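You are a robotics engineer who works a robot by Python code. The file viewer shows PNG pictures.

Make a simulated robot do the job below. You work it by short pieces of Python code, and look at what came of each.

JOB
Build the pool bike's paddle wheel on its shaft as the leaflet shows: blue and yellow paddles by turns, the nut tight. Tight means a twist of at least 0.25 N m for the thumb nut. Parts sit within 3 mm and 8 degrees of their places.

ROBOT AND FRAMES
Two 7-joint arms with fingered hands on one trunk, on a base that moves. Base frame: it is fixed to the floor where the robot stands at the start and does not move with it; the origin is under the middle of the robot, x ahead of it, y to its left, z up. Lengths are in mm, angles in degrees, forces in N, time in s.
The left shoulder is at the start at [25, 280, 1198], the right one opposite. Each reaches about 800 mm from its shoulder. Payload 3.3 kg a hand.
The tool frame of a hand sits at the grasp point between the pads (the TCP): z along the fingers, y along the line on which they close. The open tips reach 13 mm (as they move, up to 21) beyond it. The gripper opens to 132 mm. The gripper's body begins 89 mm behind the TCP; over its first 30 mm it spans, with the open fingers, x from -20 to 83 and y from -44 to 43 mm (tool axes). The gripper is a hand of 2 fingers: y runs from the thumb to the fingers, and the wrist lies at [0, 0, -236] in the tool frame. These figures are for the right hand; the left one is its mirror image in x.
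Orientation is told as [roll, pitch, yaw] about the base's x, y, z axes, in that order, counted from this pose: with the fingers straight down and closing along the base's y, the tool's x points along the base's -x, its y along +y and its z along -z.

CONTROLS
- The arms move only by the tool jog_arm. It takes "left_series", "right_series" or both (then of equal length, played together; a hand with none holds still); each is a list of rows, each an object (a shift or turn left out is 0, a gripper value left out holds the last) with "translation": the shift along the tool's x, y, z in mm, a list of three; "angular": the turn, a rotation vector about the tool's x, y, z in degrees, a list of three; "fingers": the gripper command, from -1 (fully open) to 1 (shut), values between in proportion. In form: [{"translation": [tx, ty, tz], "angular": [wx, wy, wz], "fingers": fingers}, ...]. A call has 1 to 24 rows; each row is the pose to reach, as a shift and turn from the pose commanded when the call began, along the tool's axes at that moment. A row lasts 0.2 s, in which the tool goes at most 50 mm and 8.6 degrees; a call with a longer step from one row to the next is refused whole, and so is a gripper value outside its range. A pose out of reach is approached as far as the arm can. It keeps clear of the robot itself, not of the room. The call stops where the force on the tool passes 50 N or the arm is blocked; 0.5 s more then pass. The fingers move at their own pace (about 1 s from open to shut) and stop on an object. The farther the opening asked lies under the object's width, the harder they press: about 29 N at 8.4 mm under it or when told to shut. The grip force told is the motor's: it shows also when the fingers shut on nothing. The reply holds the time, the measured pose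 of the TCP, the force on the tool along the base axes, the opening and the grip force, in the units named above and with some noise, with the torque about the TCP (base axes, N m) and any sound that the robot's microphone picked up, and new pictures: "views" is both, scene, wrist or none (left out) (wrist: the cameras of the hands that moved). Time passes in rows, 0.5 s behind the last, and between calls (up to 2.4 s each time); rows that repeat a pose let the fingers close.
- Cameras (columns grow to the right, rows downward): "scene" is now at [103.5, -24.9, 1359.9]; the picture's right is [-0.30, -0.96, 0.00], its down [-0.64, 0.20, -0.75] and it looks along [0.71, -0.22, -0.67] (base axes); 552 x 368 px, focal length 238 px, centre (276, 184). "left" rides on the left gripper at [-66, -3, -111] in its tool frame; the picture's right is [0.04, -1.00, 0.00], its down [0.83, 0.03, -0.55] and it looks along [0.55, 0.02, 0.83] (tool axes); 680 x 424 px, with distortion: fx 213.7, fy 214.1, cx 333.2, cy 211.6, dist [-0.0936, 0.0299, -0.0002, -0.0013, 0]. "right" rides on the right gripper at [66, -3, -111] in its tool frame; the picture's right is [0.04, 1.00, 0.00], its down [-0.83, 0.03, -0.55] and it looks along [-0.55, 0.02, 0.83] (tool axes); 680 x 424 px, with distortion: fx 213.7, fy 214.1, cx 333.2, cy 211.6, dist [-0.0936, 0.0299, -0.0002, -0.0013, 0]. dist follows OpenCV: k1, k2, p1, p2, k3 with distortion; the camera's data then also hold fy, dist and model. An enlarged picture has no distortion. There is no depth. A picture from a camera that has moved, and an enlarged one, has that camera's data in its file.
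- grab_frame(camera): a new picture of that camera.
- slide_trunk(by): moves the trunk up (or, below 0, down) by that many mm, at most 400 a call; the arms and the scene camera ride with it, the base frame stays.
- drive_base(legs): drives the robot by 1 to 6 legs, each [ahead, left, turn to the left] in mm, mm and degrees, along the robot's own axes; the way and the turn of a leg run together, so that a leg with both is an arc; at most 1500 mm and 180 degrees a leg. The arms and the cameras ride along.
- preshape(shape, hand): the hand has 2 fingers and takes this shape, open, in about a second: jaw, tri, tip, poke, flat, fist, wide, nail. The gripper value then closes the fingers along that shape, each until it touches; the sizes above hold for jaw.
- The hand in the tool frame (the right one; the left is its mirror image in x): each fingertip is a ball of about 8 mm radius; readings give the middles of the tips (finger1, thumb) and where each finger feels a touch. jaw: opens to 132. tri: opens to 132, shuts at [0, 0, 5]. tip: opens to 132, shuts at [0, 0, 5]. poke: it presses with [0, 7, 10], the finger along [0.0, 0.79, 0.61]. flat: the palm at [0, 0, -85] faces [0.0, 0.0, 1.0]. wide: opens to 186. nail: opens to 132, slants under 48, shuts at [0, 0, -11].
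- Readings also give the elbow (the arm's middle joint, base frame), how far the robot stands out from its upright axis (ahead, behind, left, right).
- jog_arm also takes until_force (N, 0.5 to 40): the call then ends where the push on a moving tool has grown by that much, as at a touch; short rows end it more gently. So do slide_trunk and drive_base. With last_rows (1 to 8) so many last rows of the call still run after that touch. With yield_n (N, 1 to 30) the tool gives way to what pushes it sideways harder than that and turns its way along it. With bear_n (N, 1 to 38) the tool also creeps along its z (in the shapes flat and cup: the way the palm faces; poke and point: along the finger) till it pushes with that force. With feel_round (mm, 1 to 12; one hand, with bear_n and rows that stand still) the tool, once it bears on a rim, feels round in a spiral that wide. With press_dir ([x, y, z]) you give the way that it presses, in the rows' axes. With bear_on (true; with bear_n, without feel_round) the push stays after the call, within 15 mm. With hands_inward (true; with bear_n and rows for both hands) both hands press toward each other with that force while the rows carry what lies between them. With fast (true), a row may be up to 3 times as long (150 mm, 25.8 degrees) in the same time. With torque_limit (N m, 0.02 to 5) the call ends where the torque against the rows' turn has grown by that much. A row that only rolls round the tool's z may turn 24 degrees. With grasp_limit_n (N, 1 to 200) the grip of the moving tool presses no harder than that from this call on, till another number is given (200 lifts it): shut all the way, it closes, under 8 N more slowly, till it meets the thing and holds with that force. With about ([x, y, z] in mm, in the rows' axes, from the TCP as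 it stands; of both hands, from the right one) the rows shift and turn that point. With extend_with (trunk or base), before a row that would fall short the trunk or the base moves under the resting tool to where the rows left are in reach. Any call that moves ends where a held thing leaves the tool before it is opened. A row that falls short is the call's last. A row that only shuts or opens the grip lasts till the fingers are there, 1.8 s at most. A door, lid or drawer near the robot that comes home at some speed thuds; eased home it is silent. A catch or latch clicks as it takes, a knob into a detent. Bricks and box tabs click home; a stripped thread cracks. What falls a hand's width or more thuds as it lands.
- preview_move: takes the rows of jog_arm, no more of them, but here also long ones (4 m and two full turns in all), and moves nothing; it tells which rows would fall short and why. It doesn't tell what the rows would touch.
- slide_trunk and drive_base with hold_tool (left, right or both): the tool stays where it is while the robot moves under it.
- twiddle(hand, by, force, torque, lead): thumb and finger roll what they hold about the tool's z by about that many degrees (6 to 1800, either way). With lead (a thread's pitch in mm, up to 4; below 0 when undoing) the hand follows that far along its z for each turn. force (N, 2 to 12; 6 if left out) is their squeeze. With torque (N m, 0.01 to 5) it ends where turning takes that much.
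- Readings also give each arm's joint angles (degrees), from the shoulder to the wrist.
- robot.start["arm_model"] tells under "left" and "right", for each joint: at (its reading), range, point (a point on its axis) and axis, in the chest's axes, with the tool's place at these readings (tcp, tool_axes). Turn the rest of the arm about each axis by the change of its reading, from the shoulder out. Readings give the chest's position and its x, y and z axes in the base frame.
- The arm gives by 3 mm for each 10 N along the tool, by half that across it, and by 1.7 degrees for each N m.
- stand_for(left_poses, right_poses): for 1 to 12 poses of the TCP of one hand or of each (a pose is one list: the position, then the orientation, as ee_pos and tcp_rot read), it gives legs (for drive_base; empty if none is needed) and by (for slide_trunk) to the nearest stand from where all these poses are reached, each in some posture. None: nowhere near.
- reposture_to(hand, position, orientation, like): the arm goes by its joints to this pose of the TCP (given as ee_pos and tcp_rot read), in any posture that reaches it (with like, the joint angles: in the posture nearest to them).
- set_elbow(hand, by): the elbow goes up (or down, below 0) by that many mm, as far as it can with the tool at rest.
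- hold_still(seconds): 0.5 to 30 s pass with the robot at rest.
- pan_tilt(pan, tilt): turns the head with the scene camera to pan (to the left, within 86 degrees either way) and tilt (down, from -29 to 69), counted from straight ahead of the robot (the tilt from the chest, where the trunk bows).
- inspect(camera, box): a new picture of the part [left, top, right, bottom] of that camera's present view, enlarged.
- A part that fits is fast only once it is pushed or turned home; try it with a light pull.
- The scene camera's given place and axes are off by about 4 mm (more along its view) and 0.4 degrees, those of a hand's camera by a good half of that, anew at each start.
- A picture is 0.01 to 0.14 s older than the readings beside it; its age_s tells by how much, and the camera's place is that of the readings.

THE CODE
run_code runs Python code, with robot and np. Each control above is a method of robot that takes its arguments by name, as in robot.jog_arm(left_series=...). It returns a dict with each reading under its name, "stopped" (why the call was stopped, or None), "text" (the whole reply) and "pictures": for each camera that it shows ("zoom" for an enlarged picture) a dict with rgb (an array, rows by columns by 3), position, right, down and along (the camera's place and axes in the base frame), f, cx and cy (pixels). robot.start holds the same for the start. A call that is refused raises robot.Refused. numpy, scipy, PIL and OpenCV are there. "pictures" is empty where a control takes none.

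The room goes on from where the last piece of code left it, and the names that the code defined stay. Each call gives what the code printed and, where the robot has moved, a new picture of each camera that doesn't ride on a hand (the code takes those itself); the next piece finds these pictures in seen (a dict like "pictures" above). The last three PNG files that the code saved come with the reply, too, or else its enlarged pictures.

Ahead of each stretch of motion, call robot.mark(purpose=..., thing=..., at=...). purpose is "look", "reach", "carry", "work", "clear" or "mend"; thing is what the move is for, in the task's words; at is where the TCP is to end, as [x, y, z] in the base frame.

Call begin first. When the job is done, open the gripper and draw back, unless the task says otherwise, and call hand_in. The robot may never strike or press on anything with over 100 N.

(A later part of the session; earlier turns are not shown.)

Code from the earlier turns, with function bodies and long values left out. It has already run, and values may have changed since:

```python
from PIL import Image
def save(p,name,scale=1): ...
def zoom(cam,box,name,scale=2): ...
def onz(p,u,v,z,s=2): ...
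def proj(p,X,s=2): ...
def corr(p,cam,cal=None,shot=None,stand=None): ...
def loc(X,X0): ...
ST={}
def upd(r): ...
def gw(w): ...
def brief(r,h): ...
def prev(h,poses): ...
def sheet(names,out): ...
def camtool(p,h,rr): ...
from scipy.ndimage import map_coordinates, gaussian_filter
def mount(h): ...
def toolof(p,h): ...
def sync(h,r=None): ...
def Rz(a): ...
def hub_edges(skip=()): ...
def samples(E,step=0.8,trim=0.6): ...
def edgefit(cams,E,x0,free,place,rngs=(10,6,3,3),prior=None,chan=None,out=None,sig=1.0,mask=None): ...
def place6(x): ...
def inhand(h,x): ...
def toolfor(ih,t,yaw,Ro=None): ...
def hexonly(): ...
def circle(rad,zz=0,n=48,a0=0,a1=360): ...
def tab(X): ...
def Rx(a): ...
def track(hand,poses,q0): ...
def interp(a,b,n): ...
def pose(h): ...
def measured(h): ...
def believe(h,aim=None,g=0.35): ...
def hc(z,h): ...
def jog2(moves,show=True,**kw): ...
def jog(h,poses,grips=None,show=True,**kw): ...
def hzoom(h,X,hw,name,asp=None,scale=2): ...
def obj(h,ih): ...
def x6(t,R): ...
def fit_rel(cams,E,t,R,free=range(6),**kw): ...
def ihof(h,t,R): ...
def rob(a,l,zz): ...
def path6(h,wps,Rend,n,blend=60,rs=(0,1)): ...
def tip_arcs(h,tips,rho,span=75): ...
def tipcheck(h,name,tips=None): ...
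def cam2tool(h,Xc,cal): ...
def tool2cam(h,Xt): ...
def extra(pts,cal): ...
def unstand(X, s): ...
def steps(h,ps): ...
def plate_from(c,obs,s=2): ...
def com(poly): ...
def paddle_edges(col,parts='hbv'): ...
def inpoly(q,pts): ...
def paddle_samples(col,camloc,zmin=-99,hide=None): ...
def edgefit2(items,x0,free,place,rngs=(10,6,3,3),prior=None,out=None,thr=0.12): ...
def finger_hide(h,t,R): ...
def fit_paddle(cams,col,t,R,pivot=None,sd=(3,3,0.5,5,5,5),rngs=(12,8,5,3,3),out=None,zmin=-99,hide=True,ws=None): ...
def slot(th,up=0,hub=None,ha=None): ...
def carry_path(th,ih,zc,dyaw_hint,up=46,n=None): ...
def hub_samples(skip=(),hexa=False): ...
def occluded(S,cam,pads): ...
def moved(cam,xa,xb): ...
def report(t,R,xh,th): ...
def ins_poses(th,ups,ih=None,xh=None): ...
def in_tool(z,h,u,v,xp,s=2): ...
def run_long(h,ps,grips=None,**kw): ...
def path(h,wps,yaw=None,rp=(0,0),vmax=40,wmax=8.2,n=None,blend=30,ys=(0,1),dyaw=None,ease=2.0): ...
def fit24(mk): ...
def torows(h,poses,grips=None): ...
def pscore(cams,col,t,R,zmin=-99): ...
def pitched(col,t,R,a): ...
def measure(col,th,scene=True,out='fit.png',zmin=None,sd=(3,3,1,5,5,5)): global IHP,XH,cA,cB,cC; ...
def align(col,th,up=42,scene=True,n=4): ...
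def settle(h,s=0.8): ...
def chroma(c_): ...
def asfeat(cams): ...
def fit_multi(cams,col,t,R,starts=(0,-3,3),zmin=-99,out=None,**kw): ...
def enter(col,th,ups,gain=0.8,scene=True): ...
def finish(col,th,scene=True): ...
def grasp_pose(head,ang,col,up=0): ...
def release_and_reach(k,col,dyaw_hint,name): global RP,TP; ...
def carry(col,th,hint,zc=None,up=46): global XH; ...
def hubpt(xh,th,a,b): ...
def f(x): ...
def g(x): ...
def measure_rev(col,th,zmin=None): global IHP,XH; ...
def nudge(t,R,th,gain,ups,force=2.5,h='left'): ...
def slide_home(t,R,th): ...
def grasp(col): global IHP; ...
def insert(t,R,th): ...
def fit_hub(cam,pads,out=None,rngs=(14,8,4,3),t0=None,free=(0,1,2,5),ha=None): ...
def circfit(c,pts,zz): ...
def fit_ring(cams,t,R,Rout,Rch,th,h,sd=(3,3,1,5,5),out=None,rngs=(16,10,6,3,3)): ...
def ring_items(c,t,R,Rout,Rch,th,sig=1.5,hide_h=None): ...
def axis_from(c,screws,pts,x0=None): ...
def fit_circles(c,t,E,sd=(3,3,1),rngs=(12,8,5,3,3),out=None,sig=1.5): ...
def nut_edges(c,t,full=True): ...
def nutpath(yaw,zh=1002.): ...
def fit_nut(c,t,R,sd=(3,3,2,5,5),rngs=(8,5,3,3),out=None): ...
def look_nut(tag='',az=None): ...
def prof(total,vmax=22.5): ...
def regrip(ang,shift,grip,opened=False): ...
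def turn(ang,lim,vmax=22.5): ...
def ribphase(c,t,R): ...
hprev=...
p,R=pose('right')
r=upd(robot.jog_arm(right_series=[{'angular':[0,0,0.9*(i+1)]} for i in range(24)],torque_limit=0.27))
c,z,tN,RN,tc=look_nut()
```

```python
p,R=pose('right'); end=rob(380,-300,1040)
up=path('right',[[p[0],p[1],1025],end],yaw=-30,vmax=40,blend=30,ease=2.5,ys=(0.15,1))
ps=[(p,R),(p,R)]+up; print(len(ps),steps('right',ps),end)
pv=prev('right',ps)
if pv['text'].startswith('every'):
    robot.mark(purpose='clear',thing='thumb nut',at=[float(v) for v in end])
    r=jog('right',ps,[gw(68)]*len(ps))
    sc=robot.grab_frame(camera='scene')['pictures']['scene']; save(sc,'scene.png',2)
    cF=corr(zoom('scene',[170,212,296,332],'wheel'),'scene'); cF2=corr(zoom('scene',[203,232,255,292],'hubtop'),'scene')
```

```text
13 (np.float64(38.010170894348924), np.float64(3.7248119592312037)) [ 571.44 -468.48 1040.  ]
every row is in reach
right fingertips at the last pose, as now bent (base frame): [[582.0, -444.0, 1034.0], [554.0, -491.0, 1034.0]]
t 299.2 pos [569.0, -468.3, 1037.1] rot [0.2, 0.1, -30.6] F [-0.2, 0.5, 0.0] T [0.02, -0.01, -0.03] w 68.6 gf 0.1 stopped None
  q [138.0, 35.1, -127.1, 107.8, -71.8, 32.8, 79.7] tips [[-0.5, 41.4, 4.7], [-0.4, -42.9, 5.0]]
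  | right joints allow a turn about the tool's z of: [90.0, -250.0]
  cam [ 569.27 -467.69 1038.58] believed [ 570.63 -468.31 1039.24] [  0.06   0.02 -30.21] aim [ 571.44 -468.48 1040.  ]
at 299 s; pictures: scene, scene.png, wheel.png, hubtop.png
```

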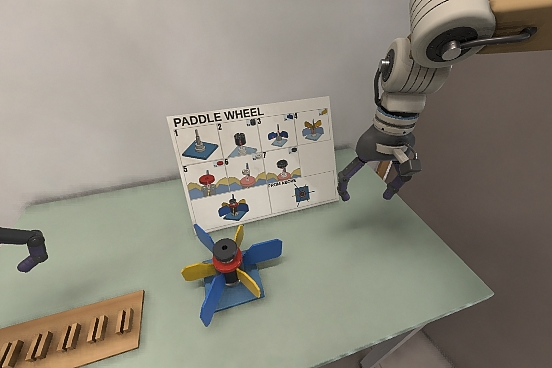

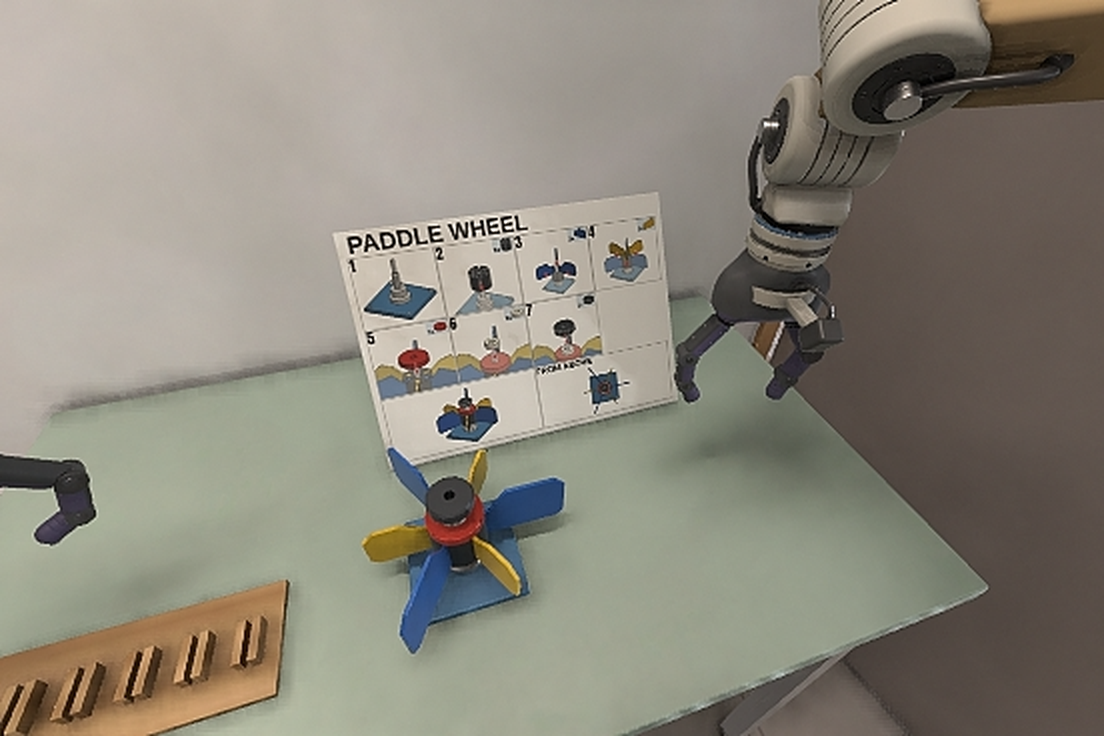

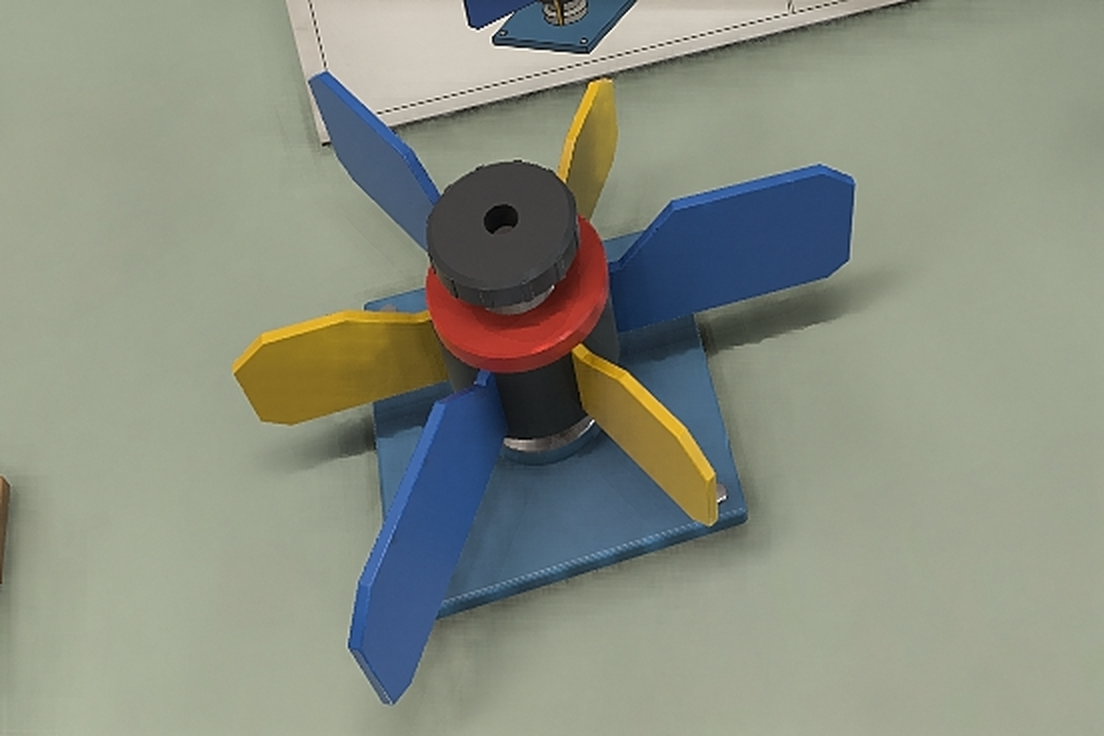

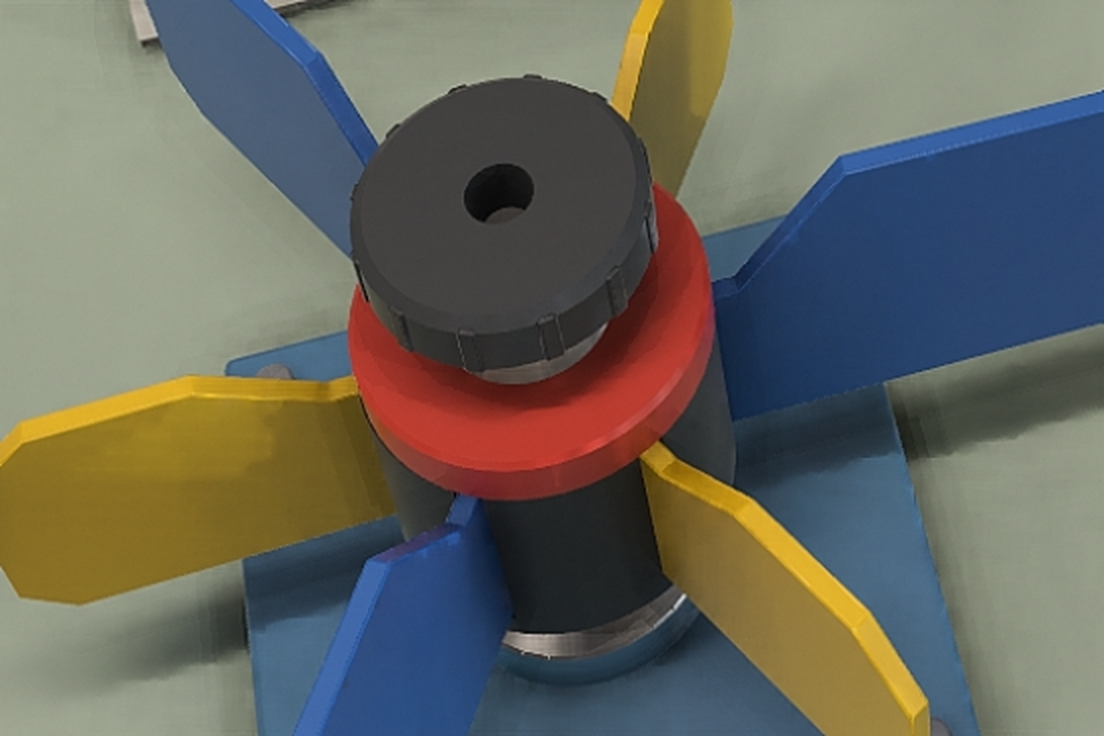

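```python
def ang(c,cen,pts):
    c0_=onz(c,*cen,974.7); return [round(float(np.degrees(np.arctan2(*(onz(c,*q_,972.8)-c0_)[[1,0]]))),1) for q_ in pts], c0_
print('while held',ang(z,(506,258),[(357,421),(455,455),(572,433)]))
print('hands off ',ang(cF2,(498.5,193),[(398,314),(466,334),(545.5,317)]))
zoom('scene',[212,188,256,226],'leaf_final'); zoom('scene',[283,177,323,211],'leaf_above')
print(ST['left_grip_width'],ST['right_grip_width'],ST['left_ee_pos'],ST['right_ee_pos'])
```

```text
while held ([111.6, 141.3, 172.6], array([ 653.26, -190.36,  974.7 ]))
hands off  ([114.8, 142.9, 172.8], array([ 653.47, -190.32,  974.7 ]))
39.1 68.6 [746.2, 111.0, 1020.2] [569.0, -468.3, 1037.1]
at 299 s; pictures: leaf_final.png, leaf_above.png
```

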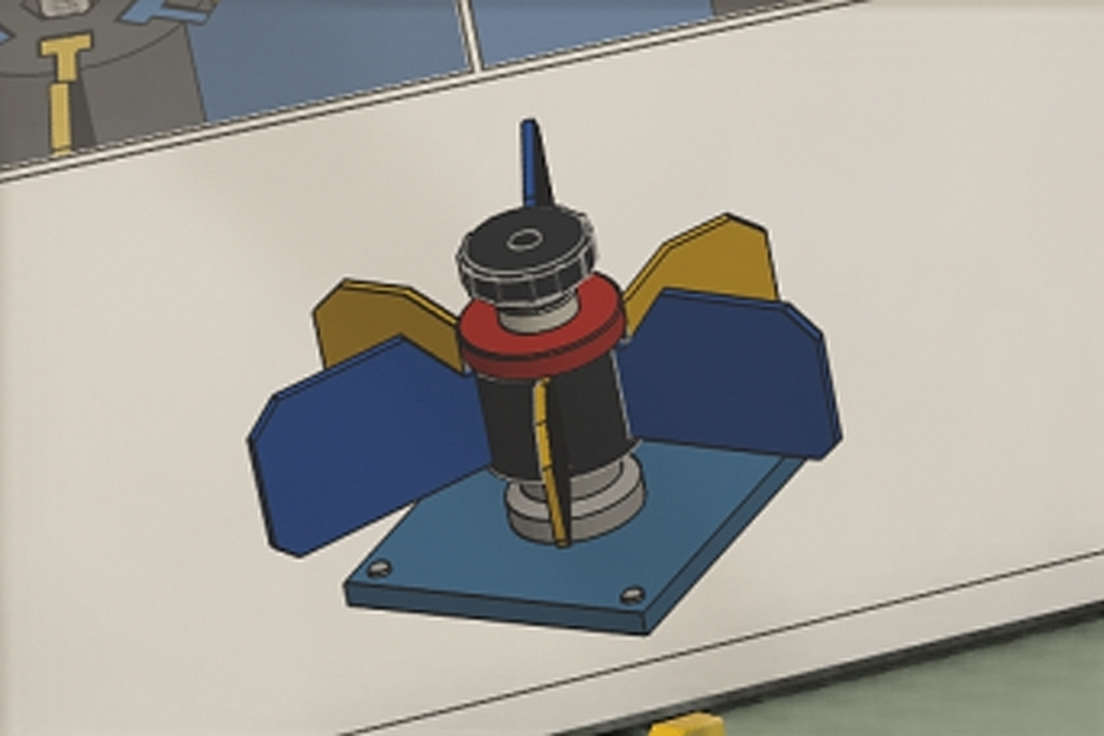

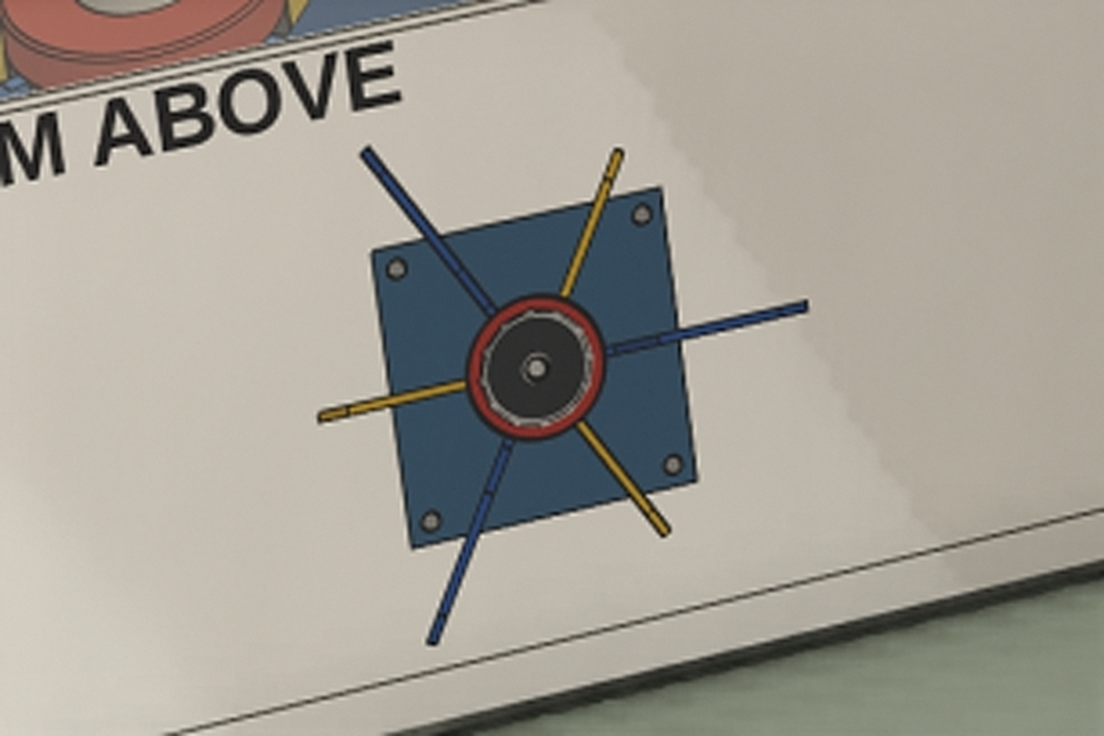

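```python
zB=dict(z); zB['rgb']=np.asarray(Image.open('before.png').convert('RGB'))
zH=z; zO=corr(zoom('scene',[205,233,251,275],'nut_off'),'scene')
def unwrap(c):
    t0=np.array([653.3,-190.3,974.7]); t,e,n=fit_circles(c,t0,nut_edges(c,t0),sd=(3,3,0.02),rngs=(8,5,3,3))
    a=np.radians(np.arange(100,190,0.1)); g=np.asarray(c['rgb'],float).sum(-1); rows=[]
    for dz_ in np.arange(-11.5,-2.5,0.25):
        u=proj(c,t+np.c_[23.4*np.cos(a),23.4*np.sin(a),np.full(len(a),dz_)],1)-0.5; rows.append(map_coordinates(g,[u[:,1],u[:,0]],order=3))
    rows=np.array(rows); s=rows.mean(0); s=s/gaussian_filter(s,60)-1
    far=np.radians(np.arange(-60,50,0.1)); u=proj(c,t+np.c_[23.45*np.cos(far),23.45*np.sin(far),np.full(len(far),-2.2)],1)-0.5; f_=map_coordinates(g,[u[:,1],u[:,0]],order=1); f_=f_/gaussian_filter(f_,60)-1
    return t,rows,s,f_
U=[unwrap(c_) for c_ in (zB,zH,zO)]
def lag(a,b):
    L_=np.arange(-60,61); cc=[np.dot(a[60:-60],np.roll(b,-l)[60:-60]) for l in L_]; return L_[int(np.argmax(cc))]*0.1
for nm,u_ in zip(('0.11 Nm','0.32 Nm','hands off'),U): print(nm,u_[0],'near ribs',round(lag(U[0][2],u_[2]),1),'far ribs',round(lag(U[0][3],u_[3]),1))
im=np.vstack([np.repeat(u_[1],4,0) for u_ in U]); Image.fromarray(np.clip(im/im.max()*400,0,255).astype(np.uint8)).save('ribs.png')
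```

```text
0.11 Nm [ 653.26 -190.73  974.7 ] near ribs 0.0 far ribs 0.0
0.32 Nm [ 653.27 -190.36  974.7 ] near ribs -1.0 far ribs -1.0
hands off [ 653.3  -190.35  974.7 ] near ribs -0.4 far ribs -0.2
at 299 s; pictures: nut_off.png, ribs.png
```

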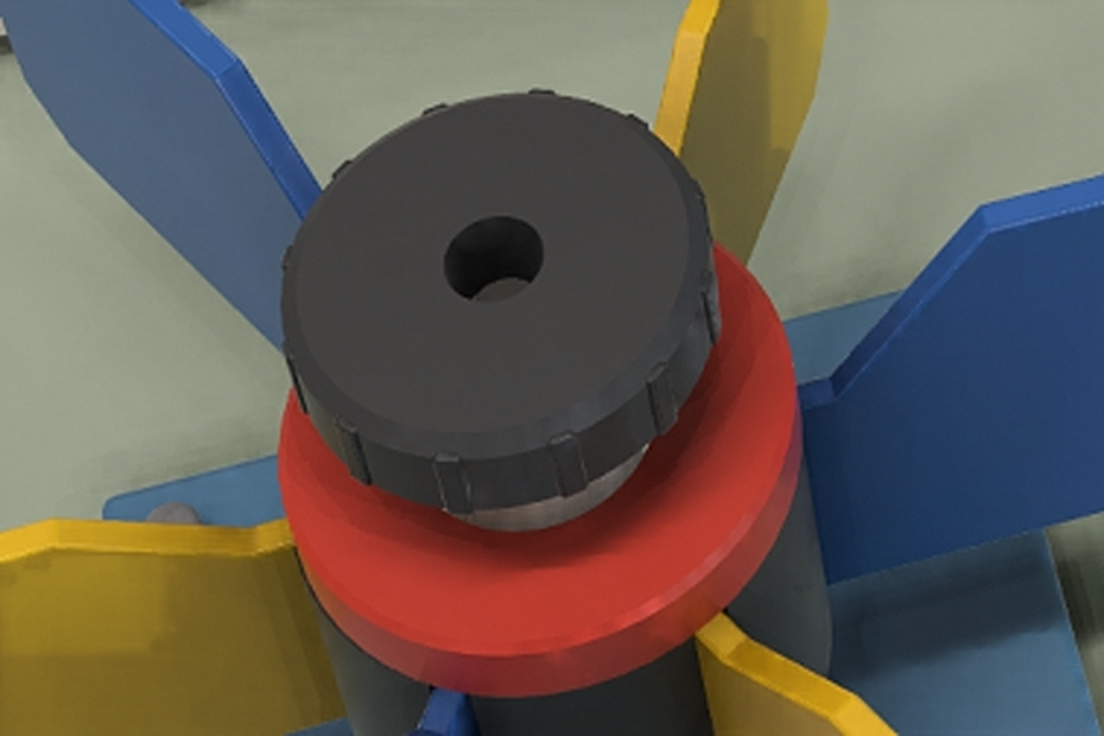

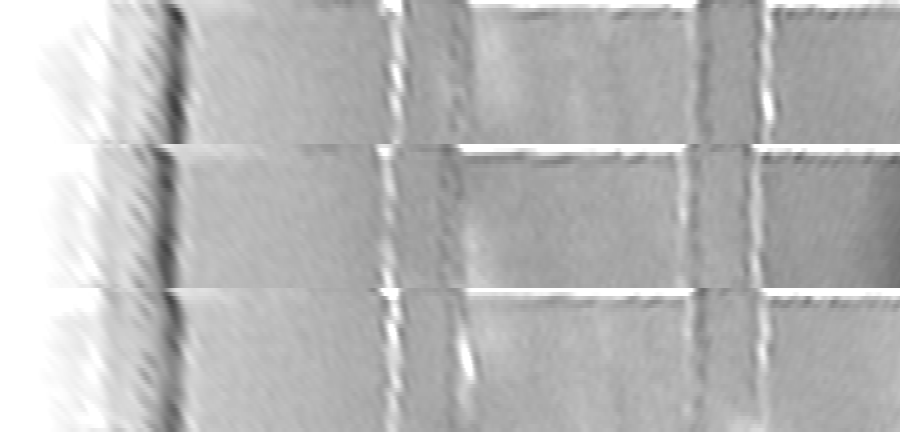

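Request:
hand_in()

```text
Handed in.
```

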